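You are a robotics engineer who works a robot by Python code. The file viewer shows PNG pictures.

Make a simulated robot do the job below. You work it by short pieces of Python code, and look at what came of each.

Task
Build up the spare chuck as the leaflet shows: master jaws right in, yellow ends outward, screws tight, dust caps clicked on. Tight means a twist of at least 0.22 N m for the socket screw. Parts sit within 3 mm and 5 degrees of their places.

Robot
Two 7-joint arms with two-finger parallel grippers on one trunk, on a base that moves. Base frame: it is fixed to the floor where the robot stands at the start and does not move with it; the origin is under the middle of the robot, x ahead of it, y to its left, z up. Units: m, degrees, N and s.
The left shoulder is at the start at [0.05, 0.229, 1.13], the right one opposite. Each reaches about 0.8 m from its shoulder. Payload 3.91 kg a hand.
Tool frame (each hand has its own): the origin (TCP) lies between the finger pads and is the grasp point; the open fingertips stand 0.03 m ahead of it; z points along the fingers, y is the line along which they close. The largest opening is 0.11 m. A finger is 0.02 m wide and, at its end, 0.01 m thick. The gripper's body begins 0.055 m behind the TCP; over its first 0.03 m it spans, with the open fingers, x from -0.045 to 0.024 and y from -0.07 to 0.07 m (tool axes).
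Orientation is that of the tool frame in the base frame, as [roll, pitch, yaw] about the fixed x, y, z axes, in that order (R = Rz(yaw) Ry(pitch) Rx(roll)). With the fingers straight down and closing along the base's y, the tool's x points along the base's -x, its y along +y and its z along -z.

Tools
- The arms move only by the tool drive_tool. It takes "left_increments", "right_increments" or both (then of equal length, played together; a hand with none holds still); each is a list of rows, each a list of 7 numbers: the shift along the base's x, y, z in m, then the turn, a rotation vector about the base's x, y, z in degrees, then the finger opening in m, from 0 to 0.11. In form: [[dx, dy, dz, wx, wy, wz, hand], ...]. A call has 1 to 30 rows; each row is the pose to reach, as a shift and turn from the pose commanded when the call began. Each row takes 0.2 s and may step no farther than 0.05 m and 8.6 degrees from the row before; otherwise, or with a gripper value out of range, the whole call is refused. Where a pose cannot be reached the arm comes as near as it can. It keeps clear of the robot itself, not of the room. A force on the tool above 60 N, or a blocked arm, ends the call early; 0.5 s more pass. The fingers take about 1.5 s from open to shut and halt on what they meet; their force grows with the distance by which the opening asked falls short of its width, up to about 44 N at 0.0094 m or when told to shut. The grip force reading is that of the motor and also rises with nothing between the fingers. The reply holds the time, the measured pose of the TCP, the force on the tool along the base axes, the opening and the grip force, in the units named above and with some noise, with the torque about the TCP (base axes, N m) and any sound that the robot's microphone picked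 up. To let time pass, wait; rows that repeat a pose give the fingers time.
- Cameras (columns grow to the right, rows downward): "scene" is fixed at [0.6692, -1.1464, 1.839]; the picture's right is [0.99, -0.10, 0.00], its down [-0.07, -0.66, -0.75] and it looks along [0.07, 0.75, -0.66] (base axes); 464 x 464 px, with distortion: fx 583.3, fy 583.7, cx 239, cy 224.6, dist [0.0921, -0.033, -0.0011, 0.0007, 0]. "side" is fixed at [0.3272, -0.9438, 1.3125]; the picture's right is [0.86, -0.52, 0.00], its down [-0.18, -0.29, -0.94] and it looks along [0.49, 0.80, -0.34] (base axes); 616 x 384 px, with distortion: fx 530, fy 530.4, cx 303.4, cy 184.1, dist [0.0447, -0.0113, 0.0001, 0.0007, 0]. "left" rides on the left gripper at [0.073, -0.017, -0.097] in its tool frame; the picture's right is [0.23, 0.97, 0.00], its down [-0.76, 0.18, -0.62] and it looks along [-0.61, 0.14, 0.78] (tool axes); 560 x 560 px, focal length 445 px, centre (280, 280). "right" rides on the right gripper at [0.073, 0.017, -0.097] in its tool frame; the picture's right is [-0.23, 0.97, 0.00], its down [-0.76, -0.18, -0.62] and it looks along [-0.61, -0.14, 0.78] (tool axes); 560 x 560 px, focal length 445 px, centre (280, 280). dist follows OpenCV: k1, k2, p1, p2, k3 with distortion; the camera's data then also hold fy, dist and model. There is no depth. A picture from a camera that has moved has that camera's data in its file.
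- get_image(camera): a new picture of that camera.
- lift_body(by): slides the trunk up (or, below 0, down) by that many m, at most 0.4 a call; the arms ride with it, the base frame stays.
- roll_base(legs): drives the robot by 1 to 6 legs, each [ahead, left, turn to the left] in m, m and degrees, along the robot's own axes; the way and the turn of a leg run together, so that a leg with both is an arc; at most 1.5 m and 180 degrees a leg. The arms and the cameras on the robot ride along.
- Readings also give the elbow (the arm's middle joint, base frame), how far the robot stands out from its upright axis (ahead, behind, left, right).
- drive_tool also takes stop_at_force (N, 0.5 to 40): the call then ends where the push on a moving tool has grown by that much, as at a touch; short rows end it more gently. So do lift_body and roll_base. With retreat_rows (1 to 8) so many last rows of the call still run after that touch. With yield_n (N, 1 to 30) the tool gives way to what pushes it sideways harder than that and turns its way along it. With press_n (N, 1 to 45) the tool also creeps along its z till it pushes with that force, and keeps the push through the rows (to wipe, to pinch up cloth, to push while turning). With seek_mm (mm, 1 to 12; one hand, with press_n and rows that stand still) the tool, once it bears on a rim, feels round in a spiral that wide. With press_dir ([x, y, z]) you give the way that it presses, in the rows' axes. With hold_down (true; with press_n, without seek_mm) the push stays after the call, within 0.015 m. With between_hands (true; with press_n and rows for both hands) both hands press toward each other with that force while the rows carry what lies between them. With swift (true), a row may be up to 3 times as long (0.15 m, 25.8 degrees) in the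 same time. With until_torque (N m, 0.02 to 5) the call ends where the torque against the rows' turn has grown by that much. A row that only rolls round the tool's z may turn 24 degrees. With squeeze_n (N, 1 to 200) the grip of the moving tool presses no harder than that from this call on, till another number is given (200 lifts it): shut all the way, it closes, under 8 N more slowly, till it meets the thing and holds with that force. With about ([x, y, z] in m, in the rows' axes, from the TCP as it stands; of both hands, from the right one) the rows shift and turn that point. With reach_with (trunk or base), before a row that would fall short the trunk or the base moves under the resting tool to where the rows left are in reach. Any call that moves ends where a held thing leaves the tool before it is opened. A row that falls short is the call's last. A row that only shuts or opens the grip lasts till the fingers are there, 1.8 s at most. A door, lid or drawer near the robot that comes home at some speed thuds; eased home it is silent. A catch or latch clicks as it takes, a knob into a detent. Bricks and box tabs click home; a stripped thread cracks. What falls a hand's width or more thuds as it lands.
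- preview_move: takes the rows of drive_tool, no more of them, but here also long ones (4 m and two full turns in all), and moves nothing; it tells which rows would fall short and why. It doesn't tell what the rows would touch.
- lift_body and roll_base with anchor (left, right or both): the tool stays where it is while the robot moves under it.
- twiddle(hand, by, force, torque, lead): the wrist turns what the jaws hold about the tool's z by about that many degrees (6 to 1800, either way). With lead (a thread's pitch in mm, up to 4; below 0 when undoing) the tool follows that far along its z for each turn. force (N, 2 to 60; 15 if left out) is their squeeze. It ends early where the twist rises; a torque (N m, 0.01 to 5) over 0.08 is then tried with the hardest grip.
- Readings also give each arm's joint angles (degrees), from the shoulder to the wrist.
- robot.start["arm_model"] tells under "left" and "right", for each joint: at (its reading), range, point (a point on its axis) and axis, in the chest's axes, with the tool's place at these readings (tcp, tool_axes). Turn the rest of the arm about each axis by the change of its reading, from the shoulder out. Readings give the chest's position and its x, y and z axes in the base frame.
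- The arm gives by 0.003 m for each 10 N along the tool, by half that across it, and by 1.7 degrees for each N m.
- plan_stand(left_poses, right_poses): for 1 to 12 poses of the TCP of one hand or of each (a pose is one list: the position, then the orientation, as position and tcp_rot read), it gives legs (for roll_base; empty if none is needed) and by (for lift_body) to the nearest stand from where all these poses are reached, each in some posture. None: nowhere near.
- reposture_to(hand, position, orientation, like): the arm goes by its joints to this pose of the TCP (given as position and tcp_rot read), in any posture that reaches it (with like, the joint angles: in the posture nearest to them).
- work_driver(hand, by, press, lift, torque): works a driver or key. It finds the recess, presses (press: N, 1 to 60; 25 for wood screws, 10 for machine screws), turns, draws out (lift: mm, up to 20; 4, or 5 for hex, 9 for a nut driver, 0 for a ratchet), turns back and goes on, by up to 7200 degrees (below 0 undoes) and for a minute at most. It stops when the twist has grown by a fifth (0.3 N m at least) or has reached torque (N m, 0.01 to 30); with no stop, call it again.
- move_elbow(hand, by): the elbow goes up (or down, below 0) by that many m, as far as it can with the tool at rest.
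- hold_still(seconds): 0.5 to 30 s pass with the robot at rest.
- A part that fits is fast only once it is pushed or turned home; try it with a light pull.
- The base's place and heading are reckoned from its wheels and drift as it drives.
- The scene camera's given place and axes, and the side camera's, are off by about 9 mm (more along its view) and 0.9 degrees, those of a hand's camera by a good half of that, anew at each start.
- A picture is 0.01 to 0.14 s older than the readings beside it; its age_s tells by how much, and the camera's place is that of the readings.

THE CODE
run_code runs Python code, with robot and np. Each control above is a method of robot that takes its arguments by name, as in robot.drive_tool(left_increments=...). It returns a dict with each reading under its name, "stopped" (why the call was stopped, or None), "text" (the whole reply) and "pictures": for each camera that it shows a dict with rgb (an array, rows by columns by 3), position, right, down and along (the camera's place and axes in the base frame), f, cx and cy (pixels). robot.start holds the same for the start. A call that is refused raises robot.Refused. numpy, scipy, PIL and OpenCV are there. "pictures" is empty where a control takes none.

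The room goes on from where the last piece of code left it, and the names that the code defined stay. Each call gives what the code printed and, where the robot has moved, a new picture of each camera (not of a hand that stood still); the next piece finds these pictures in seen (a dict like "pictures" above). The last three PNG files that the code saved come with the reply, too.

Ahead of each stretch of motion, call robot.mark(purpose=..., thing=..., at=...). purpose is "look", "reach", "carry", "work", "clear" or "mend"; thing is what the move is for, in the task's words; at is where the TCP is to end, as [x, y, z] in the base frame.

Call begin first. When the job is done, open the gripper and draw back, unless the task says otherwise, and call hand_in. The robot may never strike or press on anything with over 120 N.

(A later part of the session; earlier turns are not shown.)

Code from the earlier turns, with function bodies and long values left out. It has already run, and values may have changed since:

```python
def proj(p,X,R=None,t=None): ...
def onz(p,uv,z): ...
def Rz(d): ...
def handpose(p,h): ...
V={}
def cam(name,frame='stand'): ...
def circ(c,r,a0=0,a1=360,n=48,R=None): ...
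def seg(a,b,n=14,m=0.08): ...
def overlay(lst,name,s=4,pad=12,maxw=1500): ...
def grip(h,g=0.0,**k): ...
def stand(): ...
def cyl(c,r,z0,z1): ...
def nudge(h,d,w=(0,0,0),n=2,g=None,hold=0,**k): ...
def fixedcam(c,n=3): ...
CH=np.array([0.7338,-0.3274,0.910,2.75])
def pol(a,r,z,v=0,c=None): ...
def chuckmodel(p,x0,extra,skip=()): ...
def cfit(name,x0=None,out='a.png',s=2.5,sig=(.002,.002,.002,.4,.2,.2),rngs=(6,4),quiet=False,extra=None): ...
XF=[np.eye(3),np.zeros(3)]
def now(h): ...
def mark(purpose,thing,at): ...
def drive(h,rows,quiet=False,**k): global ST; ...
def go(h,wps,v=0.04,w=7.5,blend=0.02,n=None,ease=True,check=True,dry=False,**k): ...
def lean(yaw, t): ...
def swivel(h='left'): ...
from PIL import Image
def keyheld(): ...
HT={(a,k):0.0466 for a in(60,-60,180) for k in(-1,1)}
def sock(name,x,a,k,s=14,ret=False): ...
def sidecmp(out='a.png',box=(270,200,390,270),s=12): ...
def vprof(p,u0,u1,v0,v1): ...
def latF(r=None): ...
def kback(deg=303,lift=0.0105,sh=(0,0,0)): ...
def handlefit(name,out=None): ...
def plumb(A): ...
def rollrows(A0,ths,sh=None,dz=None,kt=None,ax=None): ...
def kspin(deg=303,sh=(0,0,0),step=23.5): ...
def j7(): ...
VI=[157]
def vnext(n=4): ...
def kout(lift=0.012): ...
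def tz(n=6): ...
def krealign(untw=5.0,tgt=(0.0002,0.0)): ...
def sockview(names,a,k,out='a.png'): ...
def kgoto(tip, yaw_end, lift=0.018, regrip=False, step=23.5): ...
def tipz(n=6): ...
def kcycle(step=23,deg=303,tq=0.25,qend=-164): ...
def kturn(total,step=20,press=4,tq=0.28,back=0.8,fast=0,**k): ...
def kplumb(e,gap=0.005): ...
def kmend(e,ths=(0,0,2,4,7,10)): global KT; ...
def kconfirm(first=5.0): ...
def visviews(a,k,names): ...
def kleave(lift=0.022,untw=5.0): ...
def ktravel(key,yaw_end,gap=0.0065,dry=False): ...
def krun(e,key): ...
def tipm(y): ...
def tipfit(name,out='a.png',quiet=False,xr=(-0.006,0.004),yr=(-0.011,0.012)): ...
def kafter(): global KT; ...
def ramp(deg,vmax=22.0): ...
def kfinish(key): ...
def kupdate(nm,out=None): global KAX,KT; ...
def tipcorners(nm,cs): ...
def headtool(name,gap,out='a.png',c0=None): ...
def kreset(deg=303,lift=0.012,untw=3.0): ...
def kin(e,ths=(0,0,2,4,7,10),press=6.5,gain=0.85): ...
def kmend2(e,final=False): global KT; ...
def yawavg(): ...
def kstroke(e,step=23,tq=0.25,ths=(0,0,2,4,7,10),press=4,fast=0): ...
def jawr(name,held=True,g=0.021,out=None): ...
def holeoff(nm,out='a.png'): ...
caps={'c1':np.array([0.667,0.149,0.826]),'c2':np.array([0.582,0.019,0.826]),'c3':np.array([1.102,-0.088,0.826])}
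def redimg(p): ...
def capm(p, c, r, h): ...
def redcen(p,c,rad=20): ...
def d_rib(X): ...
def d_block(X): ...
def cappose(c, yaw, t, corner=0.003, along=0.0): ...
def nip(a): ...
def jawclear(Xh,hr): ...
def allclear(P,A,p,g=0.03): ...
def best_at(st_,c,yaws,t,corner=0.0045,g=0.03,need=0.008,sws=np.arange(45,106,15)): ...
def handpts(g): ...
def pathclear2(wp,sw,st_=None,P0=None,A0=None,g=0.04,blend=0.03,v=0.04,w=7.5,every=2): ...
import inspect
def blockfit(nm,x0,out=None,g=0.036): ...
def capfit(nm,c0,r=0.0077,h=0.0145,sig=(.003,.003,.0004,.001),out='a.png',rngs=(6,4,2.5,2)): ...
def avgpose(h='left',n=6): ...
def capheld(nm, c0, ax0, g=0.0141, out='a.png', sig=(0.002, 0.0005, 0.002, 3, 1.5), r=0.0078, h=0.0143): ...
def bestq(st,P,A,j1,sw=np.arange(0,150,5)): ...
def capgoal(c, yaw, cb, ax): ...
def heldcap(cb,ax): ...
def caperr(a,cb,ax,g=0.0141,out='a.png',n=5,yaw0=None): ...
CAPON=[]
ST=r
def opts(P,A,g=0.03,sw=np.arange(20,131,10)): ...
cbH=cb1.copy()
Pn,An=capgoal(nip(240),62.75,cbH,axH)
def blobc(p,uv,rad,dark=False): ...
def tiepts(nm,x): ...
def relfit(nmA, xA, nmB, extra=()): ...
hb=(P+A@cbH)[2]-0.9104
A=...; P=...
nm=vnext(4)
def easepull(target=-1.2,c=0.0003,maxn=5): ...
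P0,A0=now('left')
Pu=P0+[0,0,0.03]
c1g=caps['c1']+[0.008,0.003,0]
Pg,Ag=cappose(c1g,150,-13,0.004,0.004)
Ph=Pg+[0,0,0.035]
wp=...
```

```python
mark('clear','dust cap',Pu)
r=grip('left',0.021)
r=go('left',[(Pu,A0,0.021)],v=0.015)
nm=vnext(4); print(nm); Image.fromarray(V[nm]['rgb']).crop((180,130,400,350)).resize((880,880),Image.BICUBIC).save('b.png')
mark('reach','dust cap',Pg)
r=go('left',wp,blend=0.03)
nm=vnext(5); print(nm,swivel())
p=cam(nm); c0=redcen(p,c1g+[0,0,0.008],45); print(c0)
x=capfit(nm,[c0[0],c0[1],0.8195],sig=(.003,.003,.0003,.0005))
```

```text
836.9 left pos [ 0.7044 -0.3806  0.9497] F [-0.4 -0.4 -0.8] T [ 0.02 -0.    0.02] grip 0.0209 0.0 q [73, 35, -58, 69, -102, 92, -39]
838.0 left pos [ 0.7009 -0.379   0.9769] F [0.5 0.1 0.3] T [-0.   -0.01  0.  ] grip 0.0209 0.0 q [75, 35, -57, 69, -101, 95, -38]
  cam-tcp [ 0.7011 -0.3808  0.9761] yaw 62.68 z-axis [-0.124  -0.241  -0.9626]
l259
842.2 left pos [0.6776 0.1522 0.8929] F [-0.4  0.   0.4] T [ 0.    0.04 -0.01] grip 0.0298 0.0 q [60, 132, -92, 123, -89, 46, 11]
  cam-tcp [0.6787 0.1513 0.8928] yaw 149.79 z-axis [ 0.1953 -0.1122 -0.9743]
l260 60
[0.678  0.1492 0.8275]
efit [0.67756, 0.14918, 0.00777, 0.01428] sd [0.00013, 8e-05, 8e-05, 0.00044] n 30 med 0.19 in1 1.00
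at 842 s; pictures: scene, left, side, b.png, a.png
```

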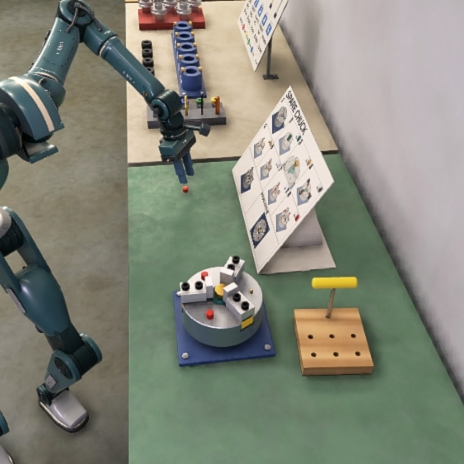

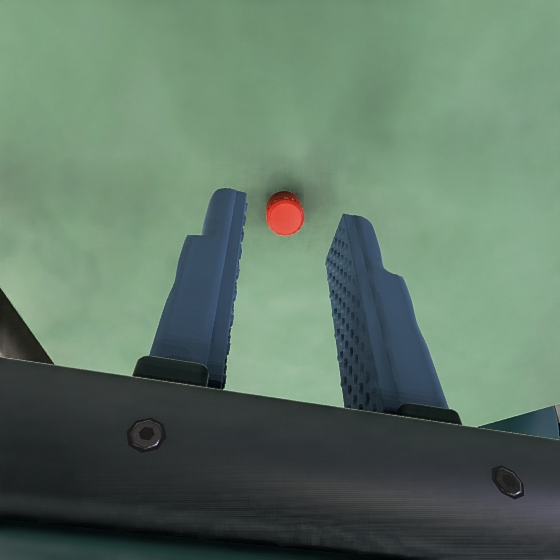

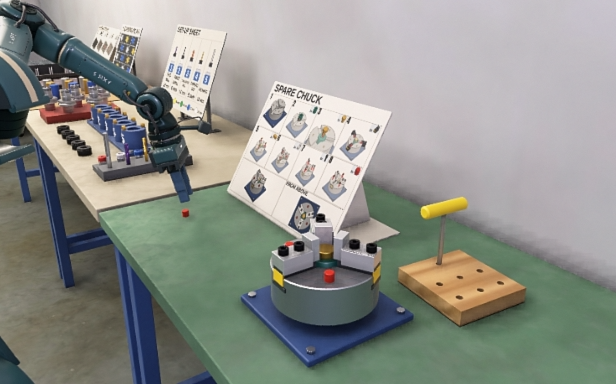

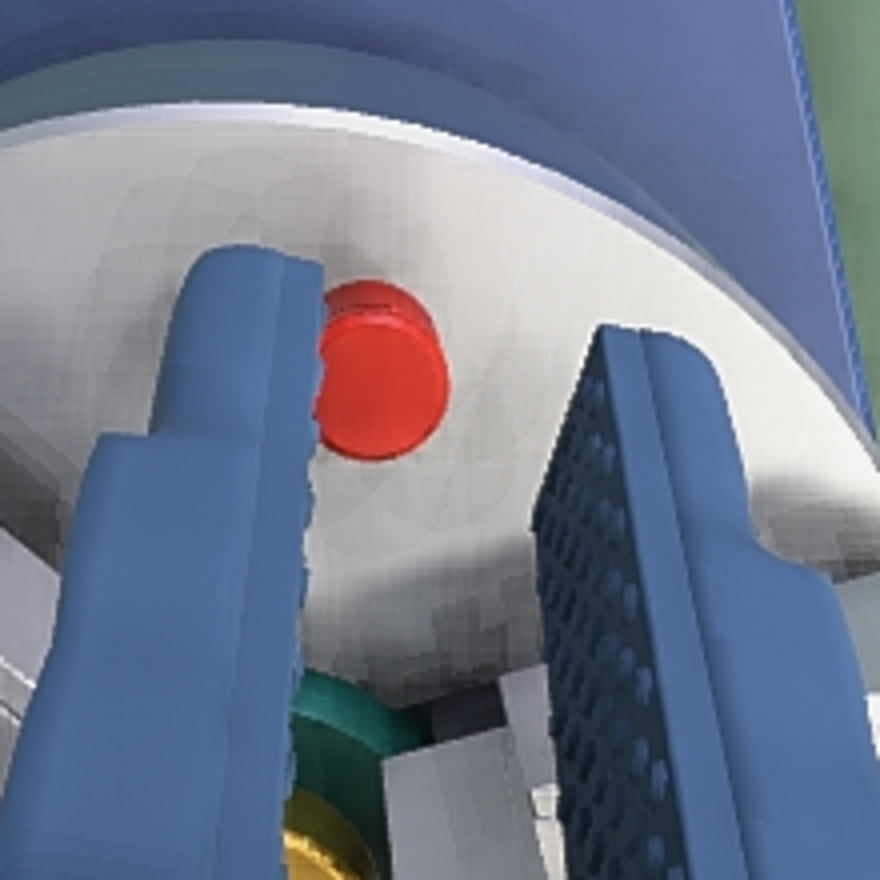

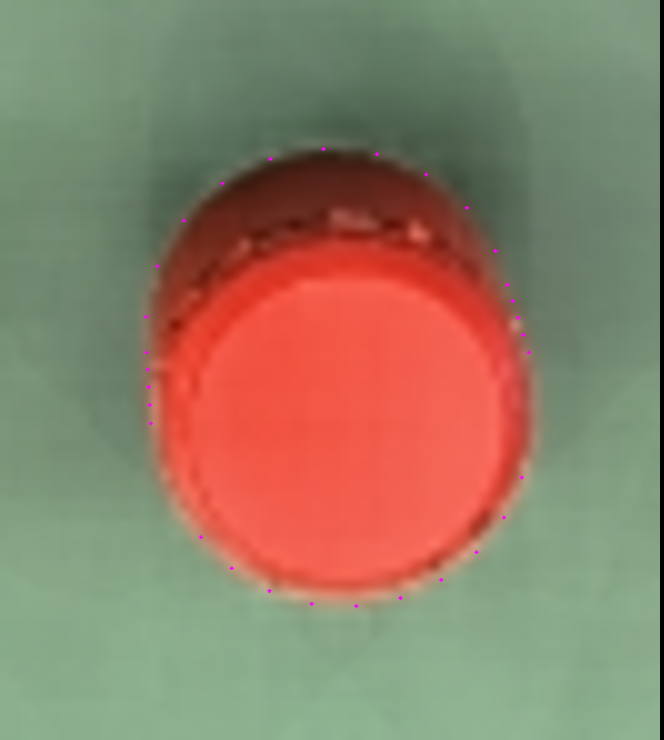

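```python
caps['c1']=np.array([x[0],x[1],0.8195])
Pg,Ag=cappose(caps['c1'],150,-13,0.004,0.004); print(Pg)
mark('reach','dust cap',Pg)
r=go('left',[(Pg+[0,0,0.0007],Ag,0.028)],v=0.012)
nm=vnext(5); x=capfit(nm,caps['c1'],sig=(.003,.003,.0003,.0005),out='b.png')
c=np.array([x[0],x[1],0.8195]); Pv,Av=handpose(V[nm],'left'); k=Av@np.array([-0.0095,0,0.0296])+Pv
rel=Rz(150).T@(c-k); print('corner',k,'cap rel. corner (along,lateral,z)',rel*1000,'cap in tool',Av.T@(c-Pv)*1000, 'cap axis in tool',Av.T@[0,0,1])
```

```text
[0.6763 0.1499 0.8545]
843.7 left pos [0.6752 0.1528 0.8529] F [0.3 0.7 0.1] T [0.   0.01 0.  ] grip 0.0286 0.0 q [61, 128, -100, 122, -96, 40, 15]
  cam-tcp [0.6755 0.1528 0.8527] yaw 150.26 z-axis [ 0.1956 -0.1115 -0.9743]
efit [0.67832, 0.14985, 0.00753, 0.01455] sd [0.00012, 7e-05, 7e-05, 0.00038] n 30 med 0.16 in1 0.97
corner [0.6733 0.1541 0.8217] cap rel. corner (along,lateral,z) [-6.4731  1.1665 -2.2387] cap in tool [-3.7023  1.1964 33.2372] cap axis in tool [ 0.2252 -0.0002 -0.9743]
at 844 s; pictures: scene, left, side, b.png
```

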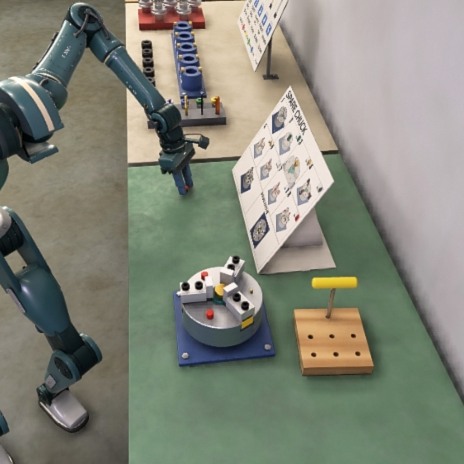

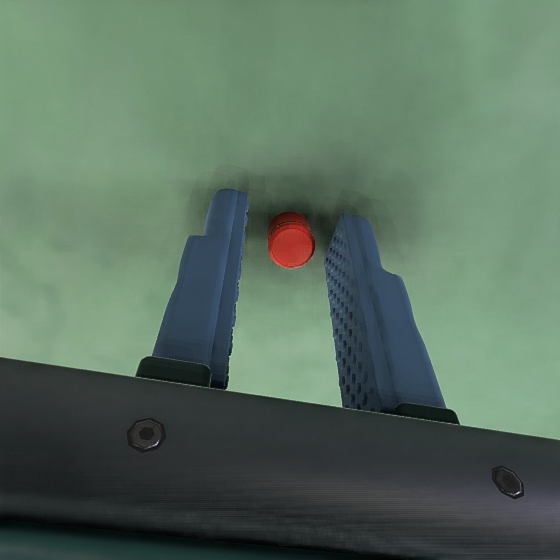

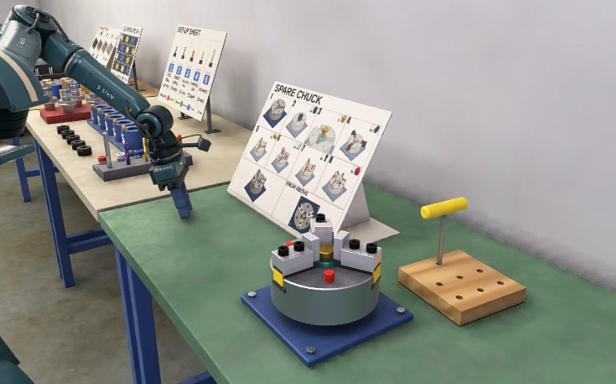

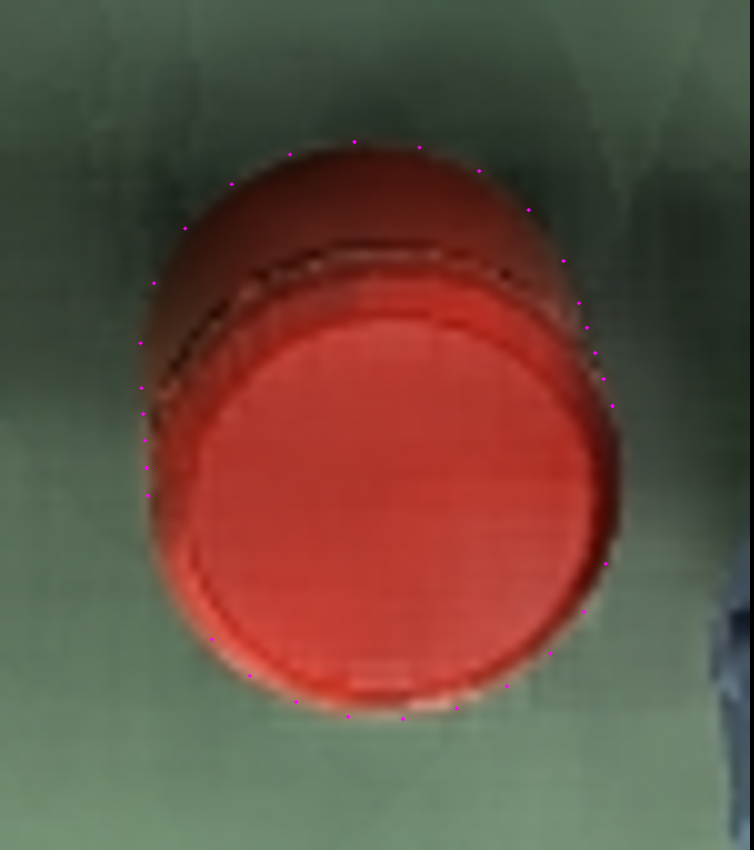

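```python
d=Rz(150)@np.array([-0.0016,0.0008,0.0012])
rows=[list(d*0.5)+[0,0,0,0.025],list(d)+[0,0,0,0.022],list(d)+[0,0,0,0.0]]
r=drive('left',rows,squeeze_n=25); GW=r['left_grip_width']
nm=vnext(6); nmG=nm; P,A=avgpose(); print(nm,P,A@np.array([-0.0095,0,0.0296])+P)
axt=A.T@[0,0,1]; cb=A.T@(np.array([x[0],x[1],0.8195])-P); print(cb*1000,axt); cb[1]=0
cb1,ax1=capheld(nm,cb,axt,g=GW,sig=(.002,.001,0.0001,0.01,0.01),r=0.0076,h=0.0145); print(cb1*1000,ax1)
cbH=cb1.copy(); axH=ax1.copy(); axH[1]=0; axH/=np.linalg.norm(axH)
Pn,An=capgoal(nip(0),182.0,cbH,axH); Phov=Pn+[0,0,0.04]; P0,A0=now('left')
wp=[(P0+[0,0,0.03],None,0.0),((0.69,0.02,0.975),lean(156,-13),0.0),((0.745,-0.20,1.035),lean(172,-13),0.0),(Phov+[0.003,0.004,0.05],An,0.0),(Phov,An,0.0)]
pathclear2(wp,[70,95,120],g=0.015,blend=0.03,every=2); go('left',wp,blend=0.03,dry=True)
```

```text
844.9 left pos [0.6758 0.1518 0.8528] F [-0.4  0.5 -0.1] T [0.01 0.01 0.05] grip 0.0142 24.6 q [61, 128, -99, 122, -96, 41, 16]
l262 [0.6767 0.1519 0.8524] [0.6746 0.1533 0.8214]
[-5.0798  1.1486 32.6141] [ 0.226  -0.0034 -0.9741]
held: shift mm [-0.35  0.03 -0.  ] tilt [0. 0.]
[-4.7405  0.031  32.6927] [ 0.226  -0.0034 -0.9741]
0 [0.677 0.151 0.862]  | sw70 min 0.110(1) [77, 131, -104, 122, -99, 53, 13] | sw95 min 0.110(1) [106, 138, -112, 122, -108, 74, 7] | sw120 min 0.110(1) [-49, 33, 65, 122, -119, 95, -1]
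2 [0.68  0.114 0.909]  | sw70 min 0.125(1) [68, 129, -89, 127, -94, 56, 22] | sw95 min 0.125(1) [102, 132, -104, 127, -103, 79, 18] | sw120 min 0.125(1) [-48, 41, 67, 127, -114, 100, 11]
4 [0.687 0.053 0.952]  | sw70 min 0.144(1) [56, 123, -69, 129, -89, 61, 36] | sw95 min 0.145(1) [99, 120, -95, 129, -99, 84, 34] | sw120 min 0.144(1) [-41, 54, 62, 129, -110, 106, 29]
6 [ 0.698 -0.014  0.984]  | sw70 min 0.154(1) [35, 115, -42, 127, -86, 66, 50] | sw95 min 0.154(1) [96, 105, -88, 127, -96, 89, 50] | sw120 min 0.154(1) [-21, 66, 44, 127, -108, 111, 45]
8 [ 0.716 -0.085  1.004]  | sw70 min 0.145(7) [0, 112, -3, 119, -84, 71, 63] | sw95 min 0.145(7) [111, 89, -101, 119, -96, 93, 63] | sw120 min 0.145(7) [20, 69, 3, 119, -110, 114, 58]
10 [ 0.734 -0.156  1.023]  | sw70 min 0.087(7) [-32, 117, 32, 108, -82, 76, 71] | sw95 min 0.087(7) [99, 74, -87, 108, -97, 96, 71] | sw120 none
12 [ 0.756 -0.227  1.035]  | sw70 min 0.053(7) [128, 54, -129, 92, -81, 80, 75] | sw95 min 0.053(7) [98, 59, -86, 92, -98, 98, 76] | sw120 none
14 [ 0.786 -0.297  1.033]  | sw70 min 0.047(7) [115, 41, -119, 71, -81, 82, 76] | sw95 min 0.047(7) [96, 44, -85, 71, -101, 97, 75] | sw120 min 0.047(7) [79, 39, -53, 71, -123, 111, 70]
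16 [ 0.794 -0.324  0.993]  | sw70 min 0.029(7) [108, 36, -116, 64, -83, 80, 77] | sw95 min 0.028(7) [92, 39, -84, 64, -105, 93, 76] | sw120 min 0.028(7) [76, 34, -54, 64, -127, 105, 70]
17 [ 0.793 -0.324  0.983]  | sw70 min 0.025(7) [107, 36, -116, 64, -84, 79, 77] | sw95 min 0.025(7) [90, 39, -84, 64, -105, 93, 76] | sw120 min 0.025(7) [75, 34, -54, 64, -127, 105, 70]
NOT MOVED: 18 every row is in reach
at 845 s; pictures: scene, left, side, a.png
```

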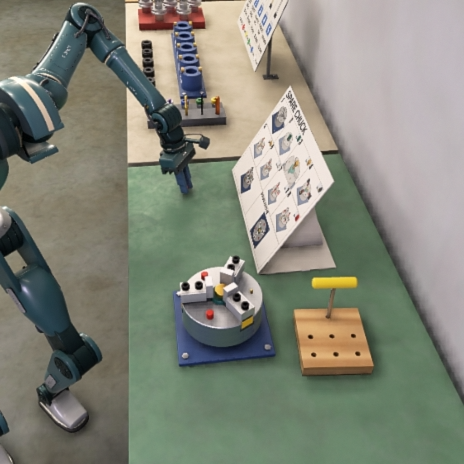

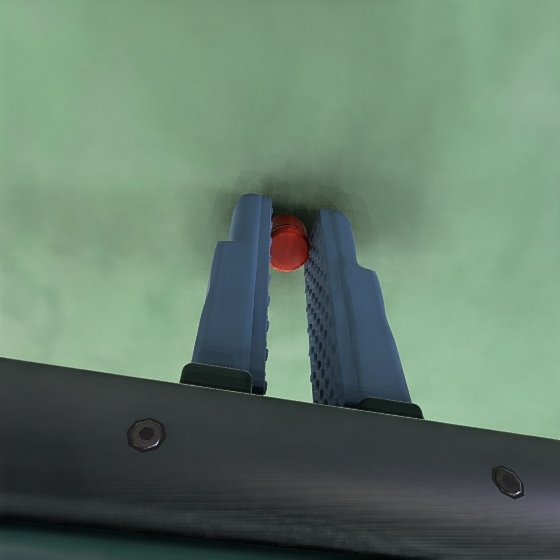

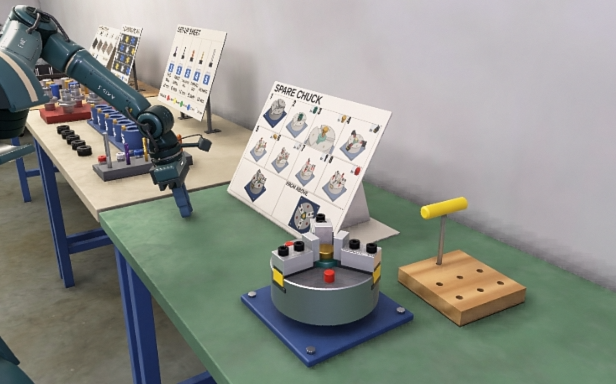

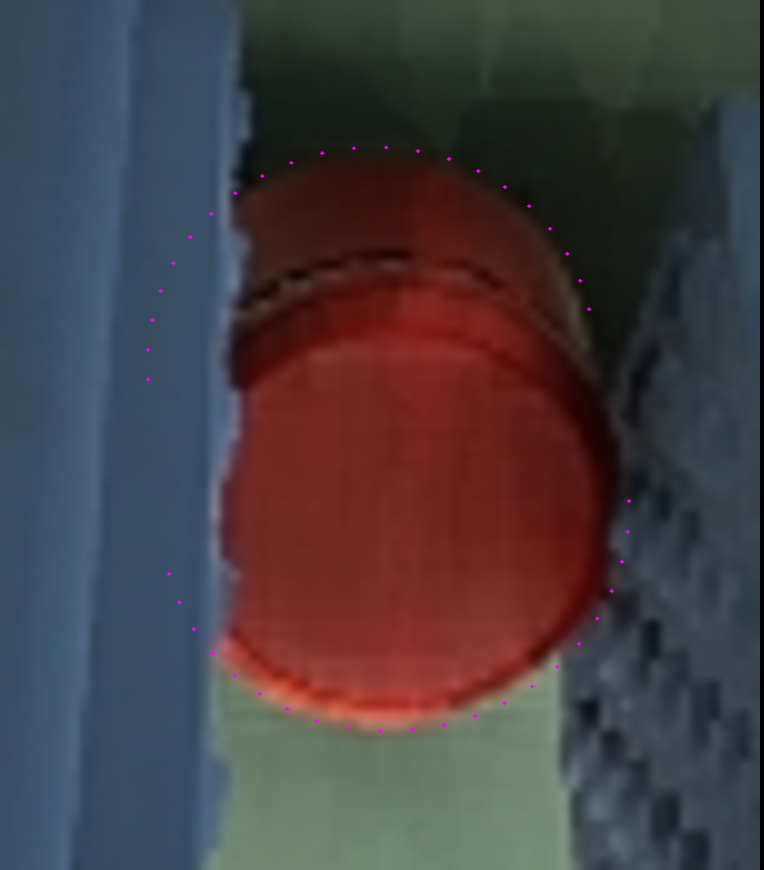

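```python
mark('carry','dust cap',Pn)
r=go('left',wp,blend=0.03)
print(stand(),swivel())
e=caperr(0,cbH,axH,g=GW); nm='l%d'%VI[0]; nmH=nm
Image.fromarray(np.hstack([np.array(Image.fromarray(V[k]['rgb']).crop((260,185,320,275)).resize((600,900),Image.BICUBIC)) for k in(nmG,nm)])).save('c.png')
p=cam(nm); x=cfit(nm,CH,out=None,rngs=(8,6,4),sig=(.003,.003,.002,.25,.1,.1),quiet=True)
nt=pol(0,0.062,x[2]+0.008,c=x); uv=proj(p,nt)[0]; print(uv,proj(p,nt-[0,0,0.008]))
overlay([(p,[circ(nt,0.0016),circ(nt-[0,0,0.008],0.0031)])],'b.png',s=20,pad=10)
```

```text
849.0 left pos [ 0.793  -0.3255  0.9867] F [0.2 1.3 0.5] T [0.03 0.01 0.  ] grip 0.0141 23.7 q [83, 37, -69, 64, -116, 99, 74]
  cam-tcp [ 0.7921 -0.3262  0.9869] yaw -178.19 z-axis [ 0.2293  0.0026 -0.9733]
(np.float64(0.14588389466720347), np.float64(-0.07342620475727349), np.float64(-49.682694402317225), np.float64(1.137)) 108
l263 chuck [ 0.7324 -0.3275  0.9097  1.7017] err mm (x,y,z) [ 0.65 -0.57 44.27] (rad,tan) [ 0.63 -0.59] axis [-0.004  0.004  1.   ]
[277.8653 206.0357] [[276.9676 200.6879]]
at 849 s; pictures: scene, left, side, a.png, c.png, b.png
```

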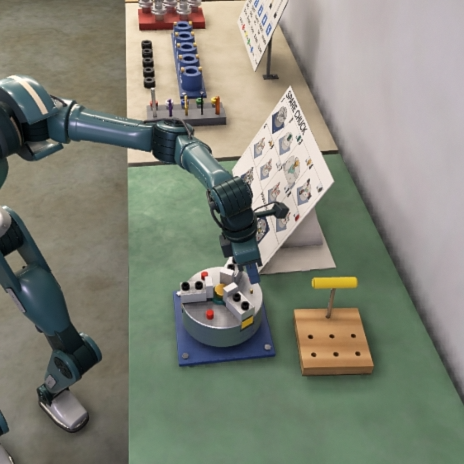

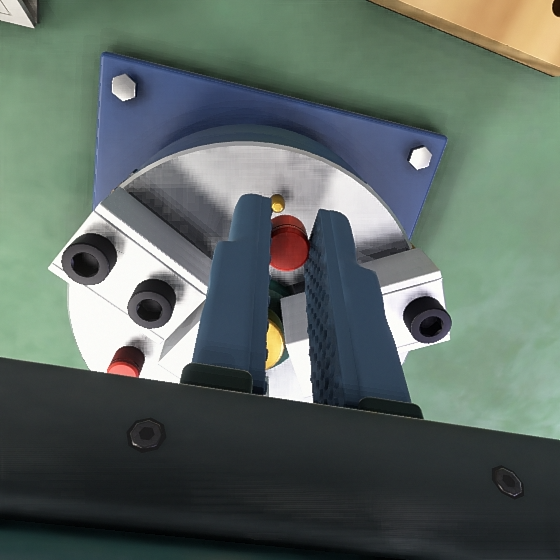

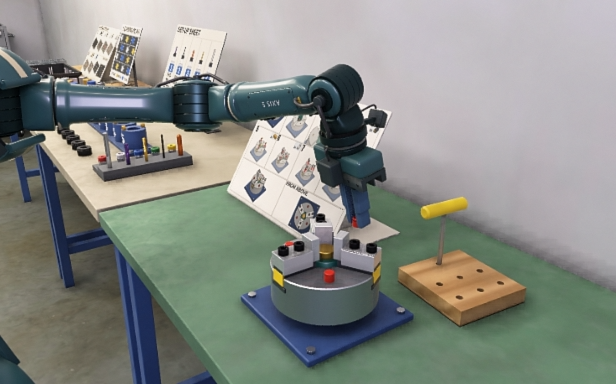

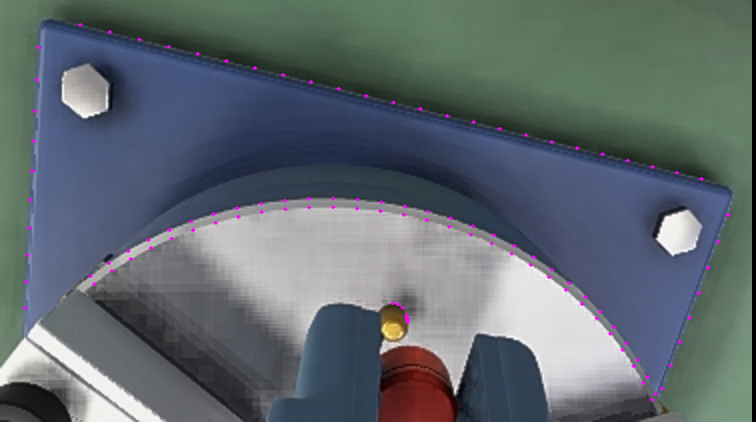

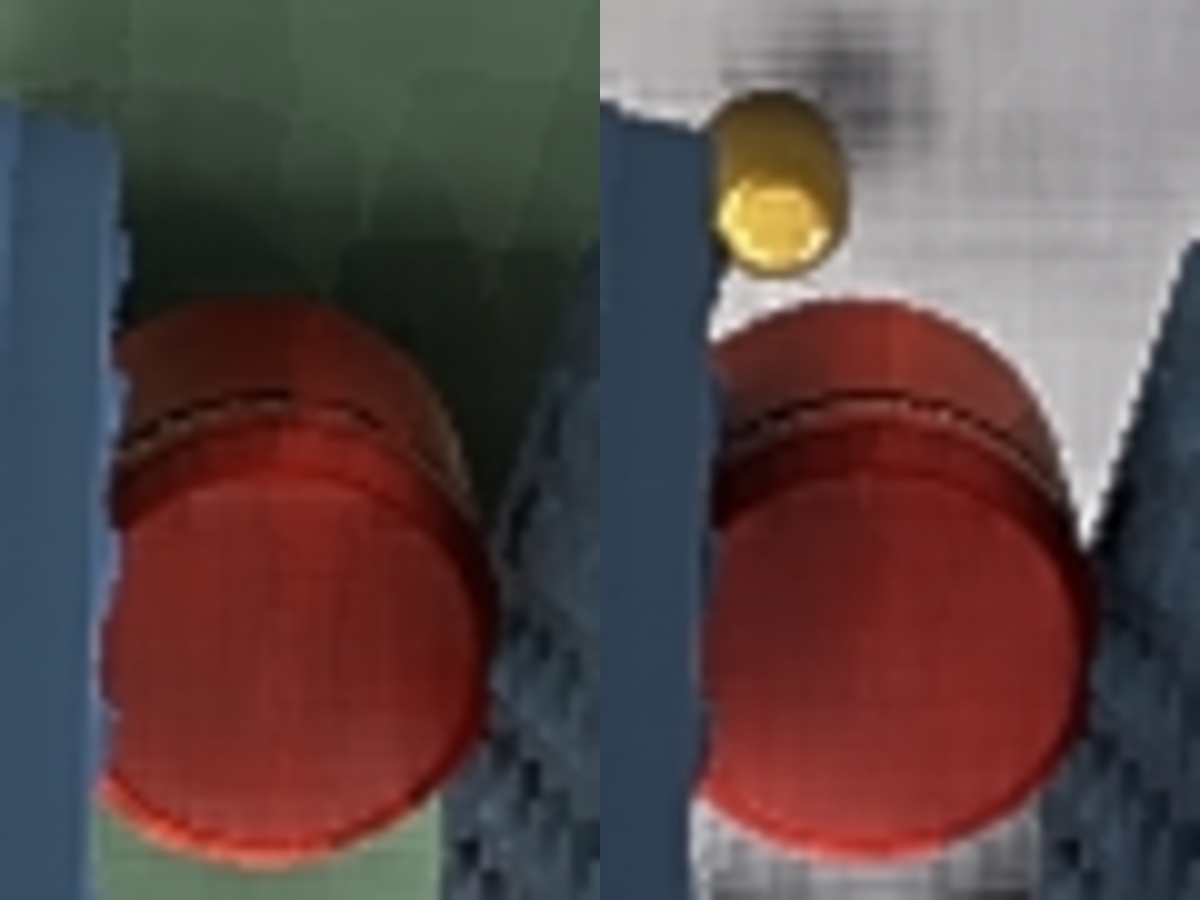

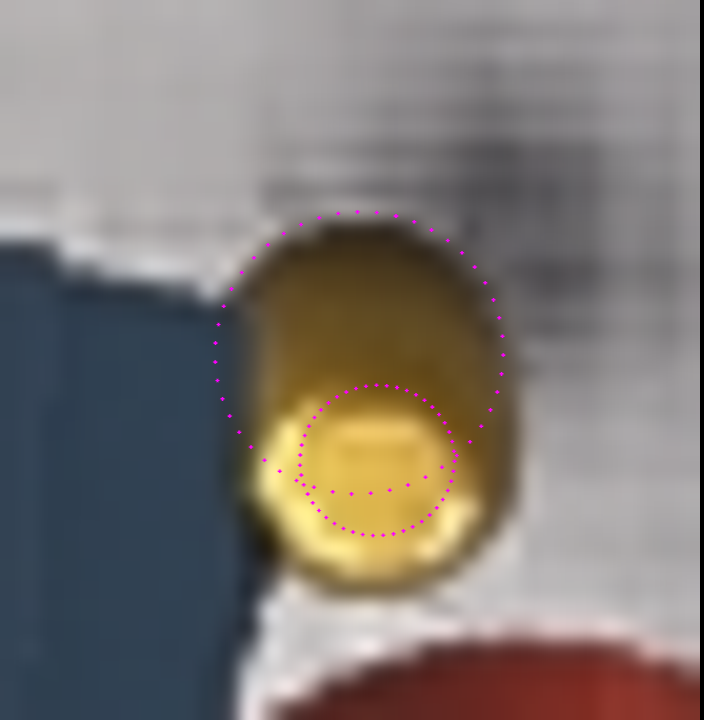

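```python
xA=x.copy()
r=nudge('left',[-e[0]-0.0002,-e[1],-(e[2]-0.012)],n=6)
e=caperr(0,cbH,axH,g=GW); nm='l%d'%VI[0]
pa,pb=cam(nmH),cam(nm); ex=[]
for a in((123,88),(420,157)):
    ua=blobc(pa,a,16); ub=blobc(pb,proj(pb,onz(pa,ua,0.8355))[0],18); ex.append((ua,ub,0.8355))
T=relfit(nmH,xA,nm,ex); tgt=T(pol(0,0.062-0.0002,xA[2],c=xA)); P,A=handpose(V[nm],'left'); e2=P+A@cbH-tgt; print(e2*1000)
```

```text
850.6 left pos [ 0.7906 -0.3242  0.9528] F [0.7 0.4 0.2] T [ 0.01 -0.05  0.  ] grip 0.0141 23.4 q [79, 38, -69, 66, -117, 95, 75]
l264 chuck [ 0.7325 -0.3277  0.9098  1.7659] err mm (x,y,z) [-0.36  0.42  9.23] (rad,tan) [-0.35  0.43] axis [-0.003  0.004  1.   ]
rel [ 0.19 -0.19  0.11  0.06 -0.04 -0.07] n 4 res [[0.2, -0.2], [-0.1, 0.0], [-0.5, 0.2], [0.5, 0.1]]
[-0.2175  0.5523  9.1294]
at 851 s; pictures: scene, left, side, a.png
```

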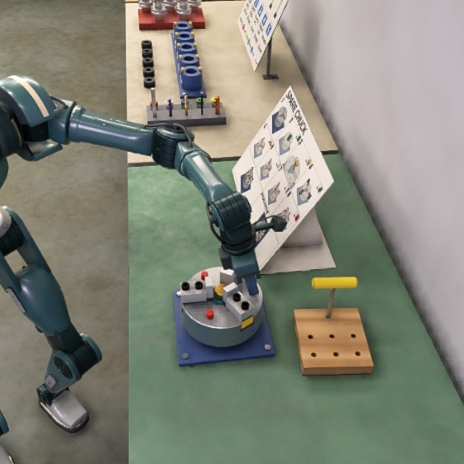

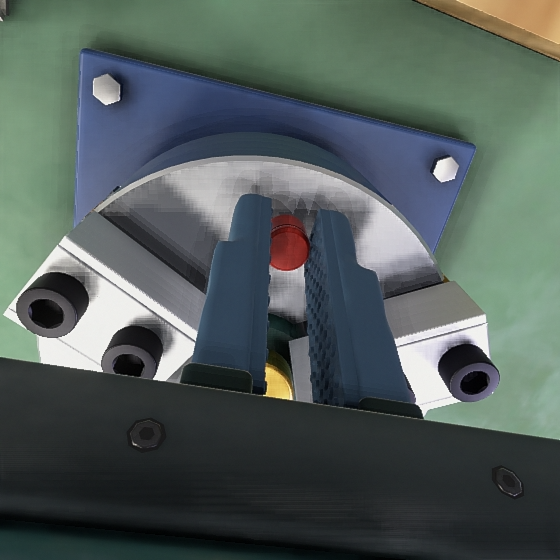

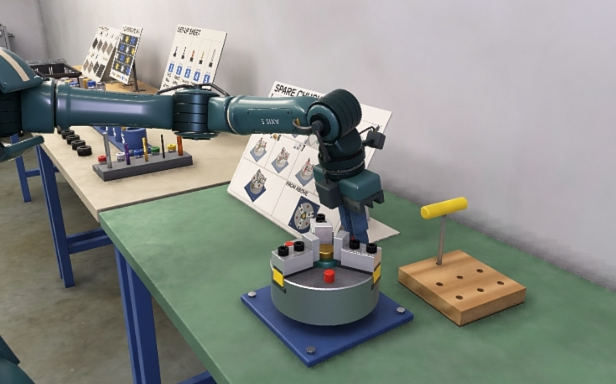

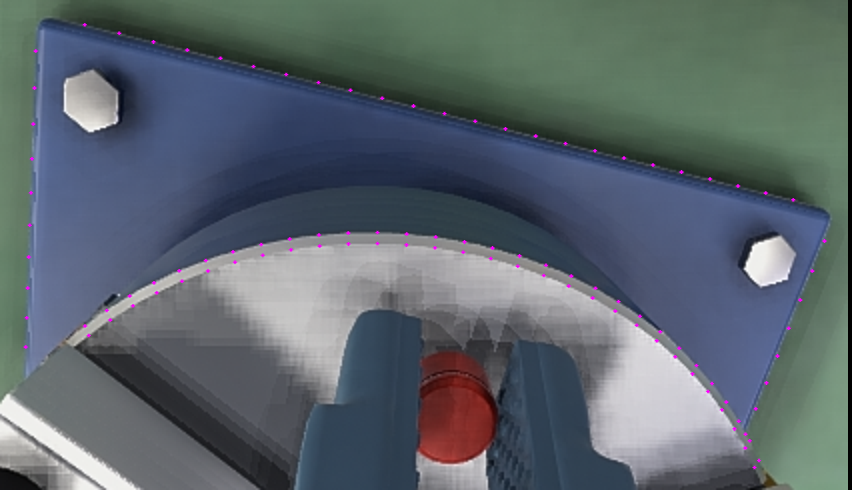

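```python
mark('work','dust cap',Pn)
r=drive('left',[[0,0,0,0,0,0,0.0]]*6,press_n=4,press_dir=[0,0,-1])
P,A=avgpose(n=3); hb=(P+A@cbH)[2]-0.9098; print('cap bottom above face mm',hb*1000)
if hb<0.0045:
    r=drive('left',[[0,0,0,0,0,0,0.0]]*6,press_n=15,press_dir=[0,0,-1])
    P,A=avgpose(n=3); print('cap bottom above face mm',((P+A@cbH)[2]-0.9098)*1000)
nm2=vnext(4); Image.fromarray(np.hstack([np.array(Image.fromarray(V[k]['rgb']).crop((260,185,320,275)).resize((600,900),Image.BICUBIC)) for k in(nm,nm2)])).save('a.png')
```

```text
852.0 left pos [ 0.792  -0.3246  0.9467] F [ 3.6 -0.8  0.1] T [-0.05 -0.11 -0.02] grip 0.0141 24.1 q [78, 38, -70, 66, -117, 95, 75]
cap bottom above face mm 4.8977105399741205
at 852 s; pictures: scene, left, side, a.png
```

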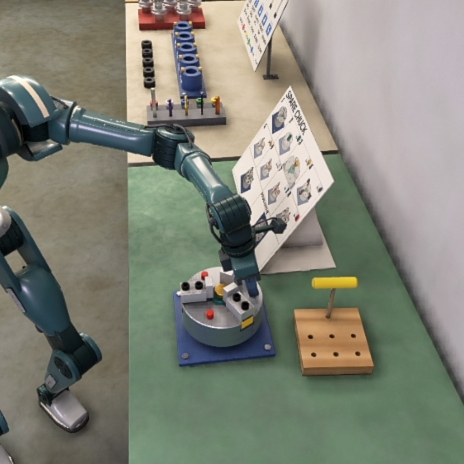

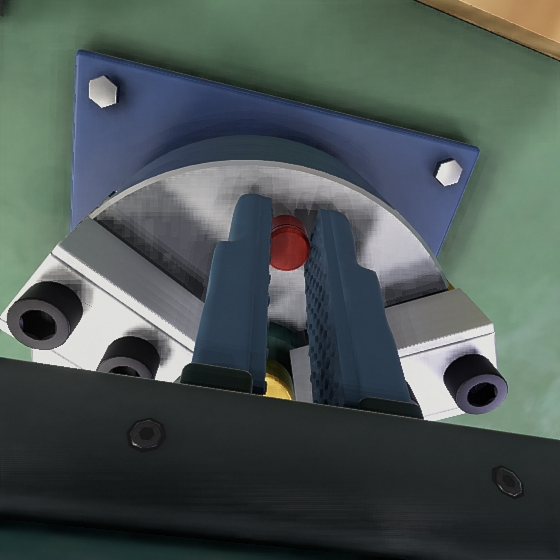

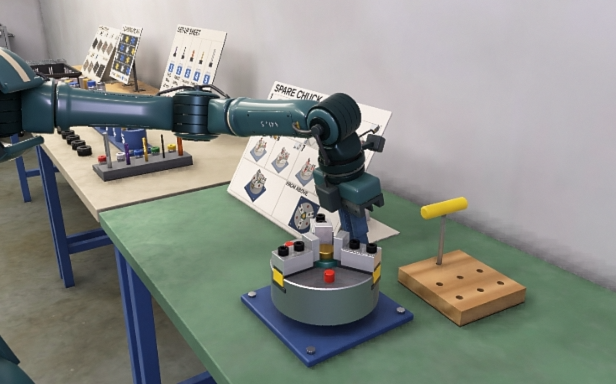

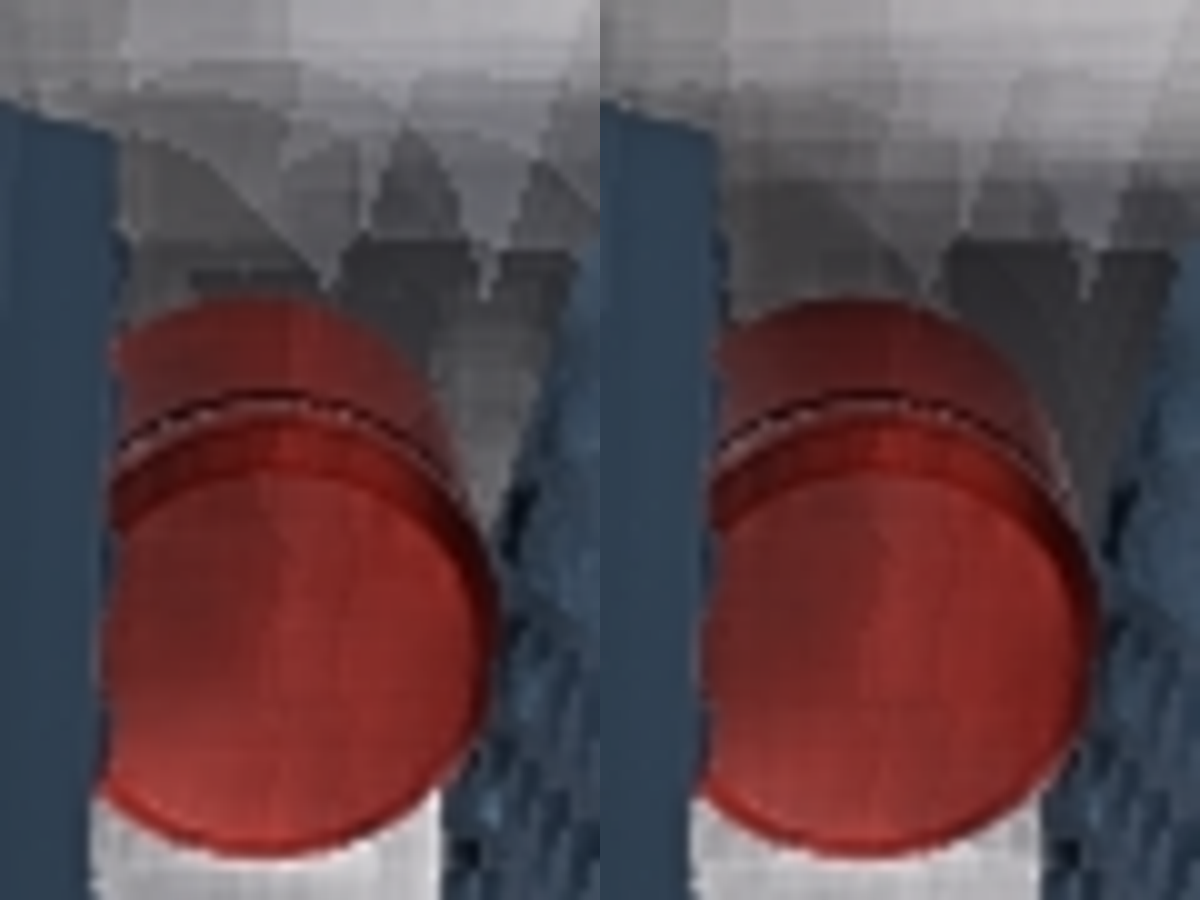

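```python
rows=[[0.0005,0,0,0,0,0,0.0],[0.001,-0.0001,0,0,0,0,0.0]]+[[0.0012,-0.0002,0,0,0,0,0.0]]*6
r=drive('left',rows,press_n=14,press_dir=[0,0,-1])
P,A=avgpose(n=3); print('cap bottom above face mm',((P+A@cbH)[2]-0.9098)*1000)
nm2=vnext(4); Image.fromarray(np.hstack([np.array(Image.fromarray(V[k]['rgb']).crop((260,185,320,275)).resize((600,900),Image.BICUBIC)) for k in(nm,nm2)])).save('a.png')
```

```text
853.8 left pos [ 0.7917 -0.3234  0.9449] F [ 0.8  1.5 13.6] T [ 0.08 -0.05  0.04] grip 0.0141 23.7 q [78, 38, -70, 65, -117, 94, 75]
  >> ['heard: snap']
cap bottom above face mm 1.9922664466087703
at 854 s; pictures: scene, side, a.png
```

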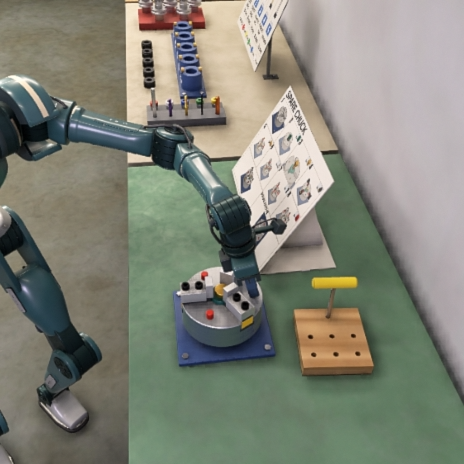

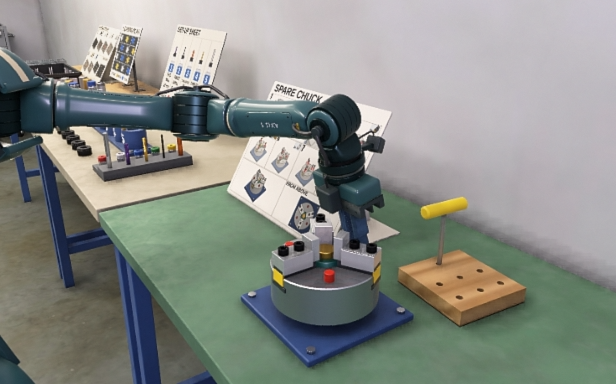

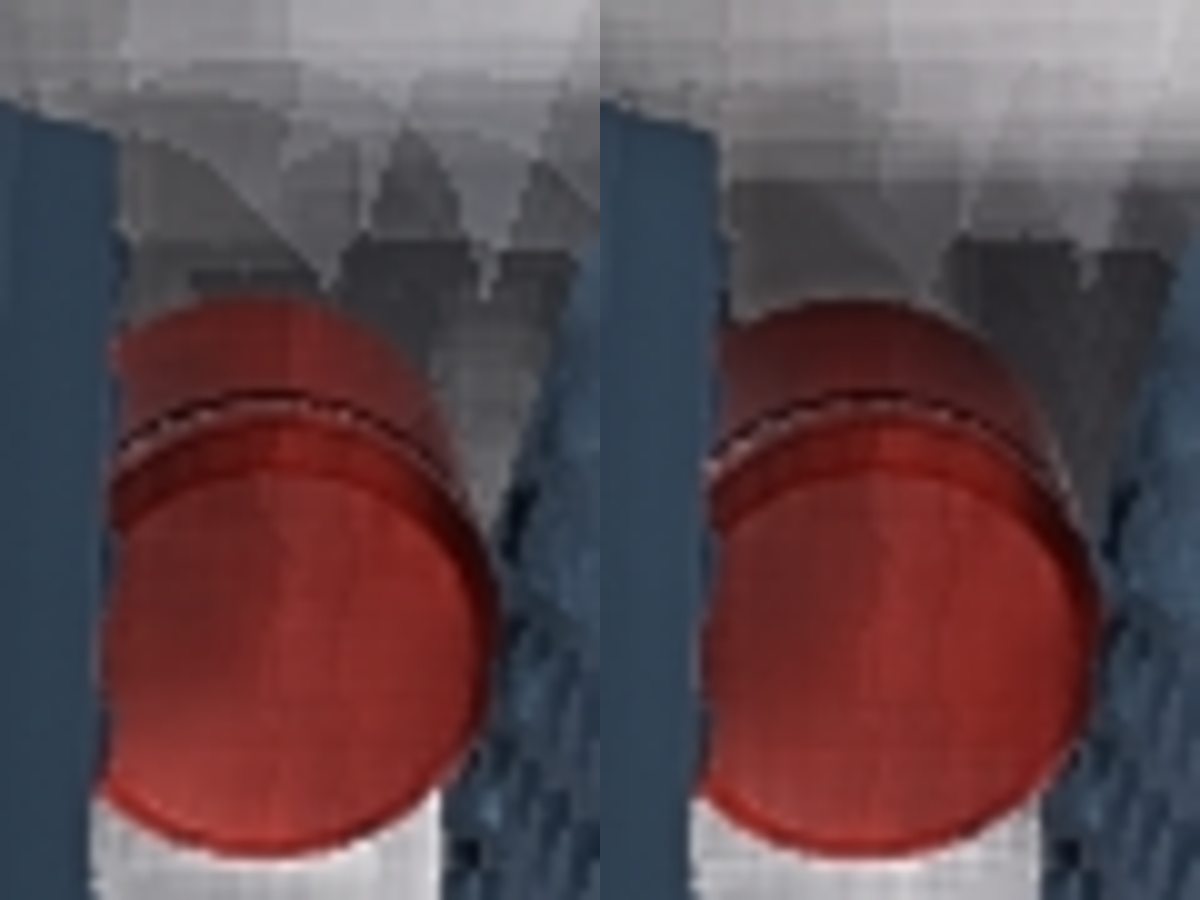

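```python
r=easepull(c=0.00055)
print(HT)
for k in('l245','l246','l248','l252','l256','l259','l263'):
    try: jawr(k,held=False,g=0.021 if k in('l252','l259') else 0.0141)
    except Exception as ex_: print(k,ex_)
```

```text
855.1 dz 8.3 z 0.9449 F [ 0.7 -0.2  2.4] []
856.0 dz 2.2 z 0.9449 F [ 2.9 -3.8 -2.4] []
{(60, -1): 0.0412, (60, 1): 0.0412, (-60, -1): 0.0412, (-60, 1): 0.0412, (180, -1): 0.0412, (180, 1): 0.0412}
l245 [ 0.7361 -0.3298  0.9109  3.6224] {(60, -1): (np.float64(60.5), np.float64(-1.1)), (60, 1): (np.float64(60.6), np.float64(-1.8)), (180, -1): (np.float64(61.3), np.float64(-0.0)), (180, 1): (np.float64(61.5), np.float64(-0.8))}
l246 [ 0.7335 -0.327   0.9109  2.4279] {(60, -1): (np.float64(60.6), np.float64(-0.8)), (60, 1): (np.float64(60.7), np.float64(-1.4)), (180, -1): (np.float64(61.2), np.float64(0.0)), (180, 1): (np.float64(61.5), np.float64(-0.6))}
l248 [ 0.733  -0.3265  0.9105  2.4915] {(60, -1): (np.float64(60.6), np.float64(-1.0)), (60, 1): (np.float64(60.7), np.float64(-1.6)), (180, -1): (np.float64(61.3), np.float64(0.1))}
l252 [ 0.7332 -0.3272  0.9106  1.9935] {(60, -1): (np.float64(60.7), np.float64(-0.7)), (60, 1): (np.float64(60.8), np.float64(-1.2)), (180, -1): (np.float64(61.0), np.float64(0.2)), (180, 1): (np.float64(61.1), np.float64(-0.3))}
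l256 [ 0.7328 -0.3255  0.9106  1.6533] {(-60, -1): (np.float64(61.3), np.float64(0.6)), (-60, 1): (np.float64(61.5), np.float64(0.1)), (180, 1): (np.float64(61.7), np.float64(-0.9))}
l259 [ 0.7328 -0.3277  0.9075  1.778 ] {(-60, -1): (np.float64(61.0), np.float64(1.7)), (-60, 1): (np.float64(61.7), np.float64(1.2))}
l263 [ 0.7324 -0.3275  0.9099  1.6556] {(60, -1): (np.float64(60.5), np.float64(1.0)), (60, 1): (np.float64(60.8), np.float64(0.7)), (-60, 1): (np.float64(61.8), np.float64(-1.0))}
at 856 s; pictures: scene, side
```

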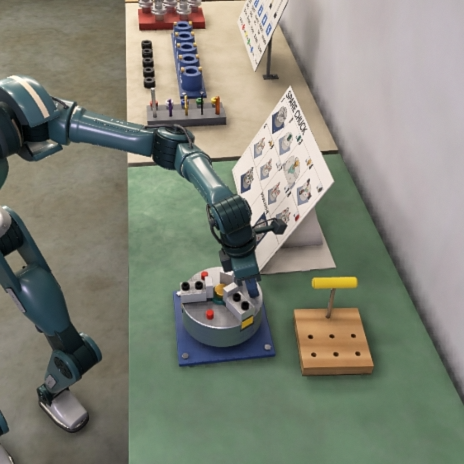

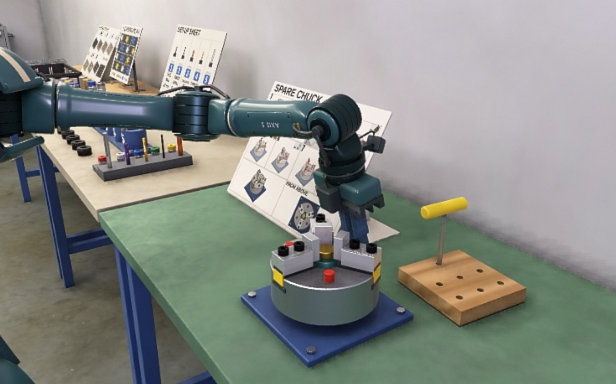

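```python
p=cam('l256'); x=np.array([0.7328,-0.3255,0.9106,1.65])
for uv in[(40.5,274),(96,209.5)]: print('jaw-60',(Rz(x[3]-60).T@(onz(p,uv,0.9423)-x[:3])*1000).round(1))
for uv in[(461,355),(452,283)]: print('jaw180',(Rz(x[3]+180).T@(onz(p,uv,0.9423)-x[:3])*1000).round(1))
XC=np.array([0.7325,-0.3273,0.9100,1.75])
def jp(a,r,z,t=0): return XC[:3]*[1,1,0]+Rz(XC[3]+a)@np.array([r,t,0])+[0,0,z]
# jaw -60: the fingers' inner side against the top jaw's outer upper edge
A1=lean(XC[3]+120,-12); cont=jp(-60,0.0925,0.9417); P1=cont-A1@np.array([-0.010,0,0.014]); o1=Rz(XC[3]-60)@[1,0,0]
# jaw 180: leading fingertip corner against the end face
A2=lean(XC[3]+180,-15); cont2=jp(180,0.0925,0.922); P2=cont2-A2@np.array([0.010,0,0.029]); o2=Rz(XC[3]+180)@[1,0,0]
print(P1,P2)
st=stand()
for P,A in((P1+0.009*o1,A1),(P1+0.009*o1+[0,0,0.05],A1),(P2+0.009*o2,A2)): print(opts(P,A,0.002,[70,95,120]))
```

```text
jaw-60 [84.9 16.6 31.7]
jaw-60 [ 84.3 -16.   31.7]
jaw180 [ 85.2 -17.   31.7]
jaw180 [85.7 16.6 31.7]
[ 0.7848 -0.4118  0.9575] [ 0.6229 -0.3306  0.9474]
[(70, [97, 21, -112, 37, -72, 72, 5], 34, 0.009), (95, [89, 22, -85, 37, -96, 80, 6], 34, 0.009), (120, [81, 20, -58, 37, -119, 88, 4], 27, 0.009)]
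[(70, [102, 20, -112, 35, -70, 77, 4], 32, 0.03), (95, [94, 21, -85, 35, -94, 85, 5], 30, 0.03), (120, [86, 19, -59, 35, -118, 92, 3], 23, 0.03)]
[(70, [108, 35, -115, 100, -92, 80, 114], 32, 0.01), (95, [84, 38, -84, 100, -108, 99, 111], 16, 0.01)]
at 856 s; pictures: none, as the robot has not moved
```

```python
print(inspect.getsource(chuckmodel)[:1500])
ps=fixedcam('side',4)
L=[]
for a in(-60,180):
    for r_ in(0.085,):
        C=[pol(a,r_,0,c=CH)+Rz(CH[3]+a)@np.array([0,t,0])+[0,0,z] for t,z in((-0.0165,0.9417),(0.0165,0.9417),(0.0165,0.9105),(-0.0165,0.9105))]
        L+=[seg(C[i],C[(i+1)%4],8) for i in range(4)]
overlay([(ps,L)],'a.png',s=9,pad=22)
```

```text
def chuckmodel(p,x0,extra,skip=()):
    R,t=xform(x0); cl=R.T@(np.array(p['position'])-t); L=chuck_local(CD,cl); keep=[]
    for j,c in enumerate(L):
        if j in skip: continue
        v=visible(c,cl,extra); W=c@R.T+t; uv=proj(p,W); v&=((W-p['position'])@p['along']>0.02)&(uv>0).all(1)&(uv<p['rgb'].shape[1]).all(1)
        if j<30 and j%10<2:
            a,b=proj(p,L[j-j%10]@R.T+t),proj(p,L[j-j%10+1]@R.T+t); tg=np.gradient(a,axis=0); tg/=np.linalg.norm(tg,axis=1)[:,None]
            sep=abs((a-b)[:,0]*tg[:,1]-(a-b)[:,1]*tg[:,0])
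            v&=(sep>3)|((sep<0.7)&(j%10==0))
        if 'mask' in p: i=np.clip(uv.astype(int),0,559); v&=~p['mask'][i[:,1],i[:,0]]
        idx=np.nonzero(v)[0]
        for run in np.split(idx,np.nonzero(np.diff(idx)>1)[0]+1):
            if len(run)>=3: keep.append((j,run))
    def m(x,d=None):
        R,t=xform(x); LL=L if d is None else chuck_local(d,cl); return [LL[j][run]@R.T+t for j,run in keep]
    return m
at 856 s; pictures: a.png
```

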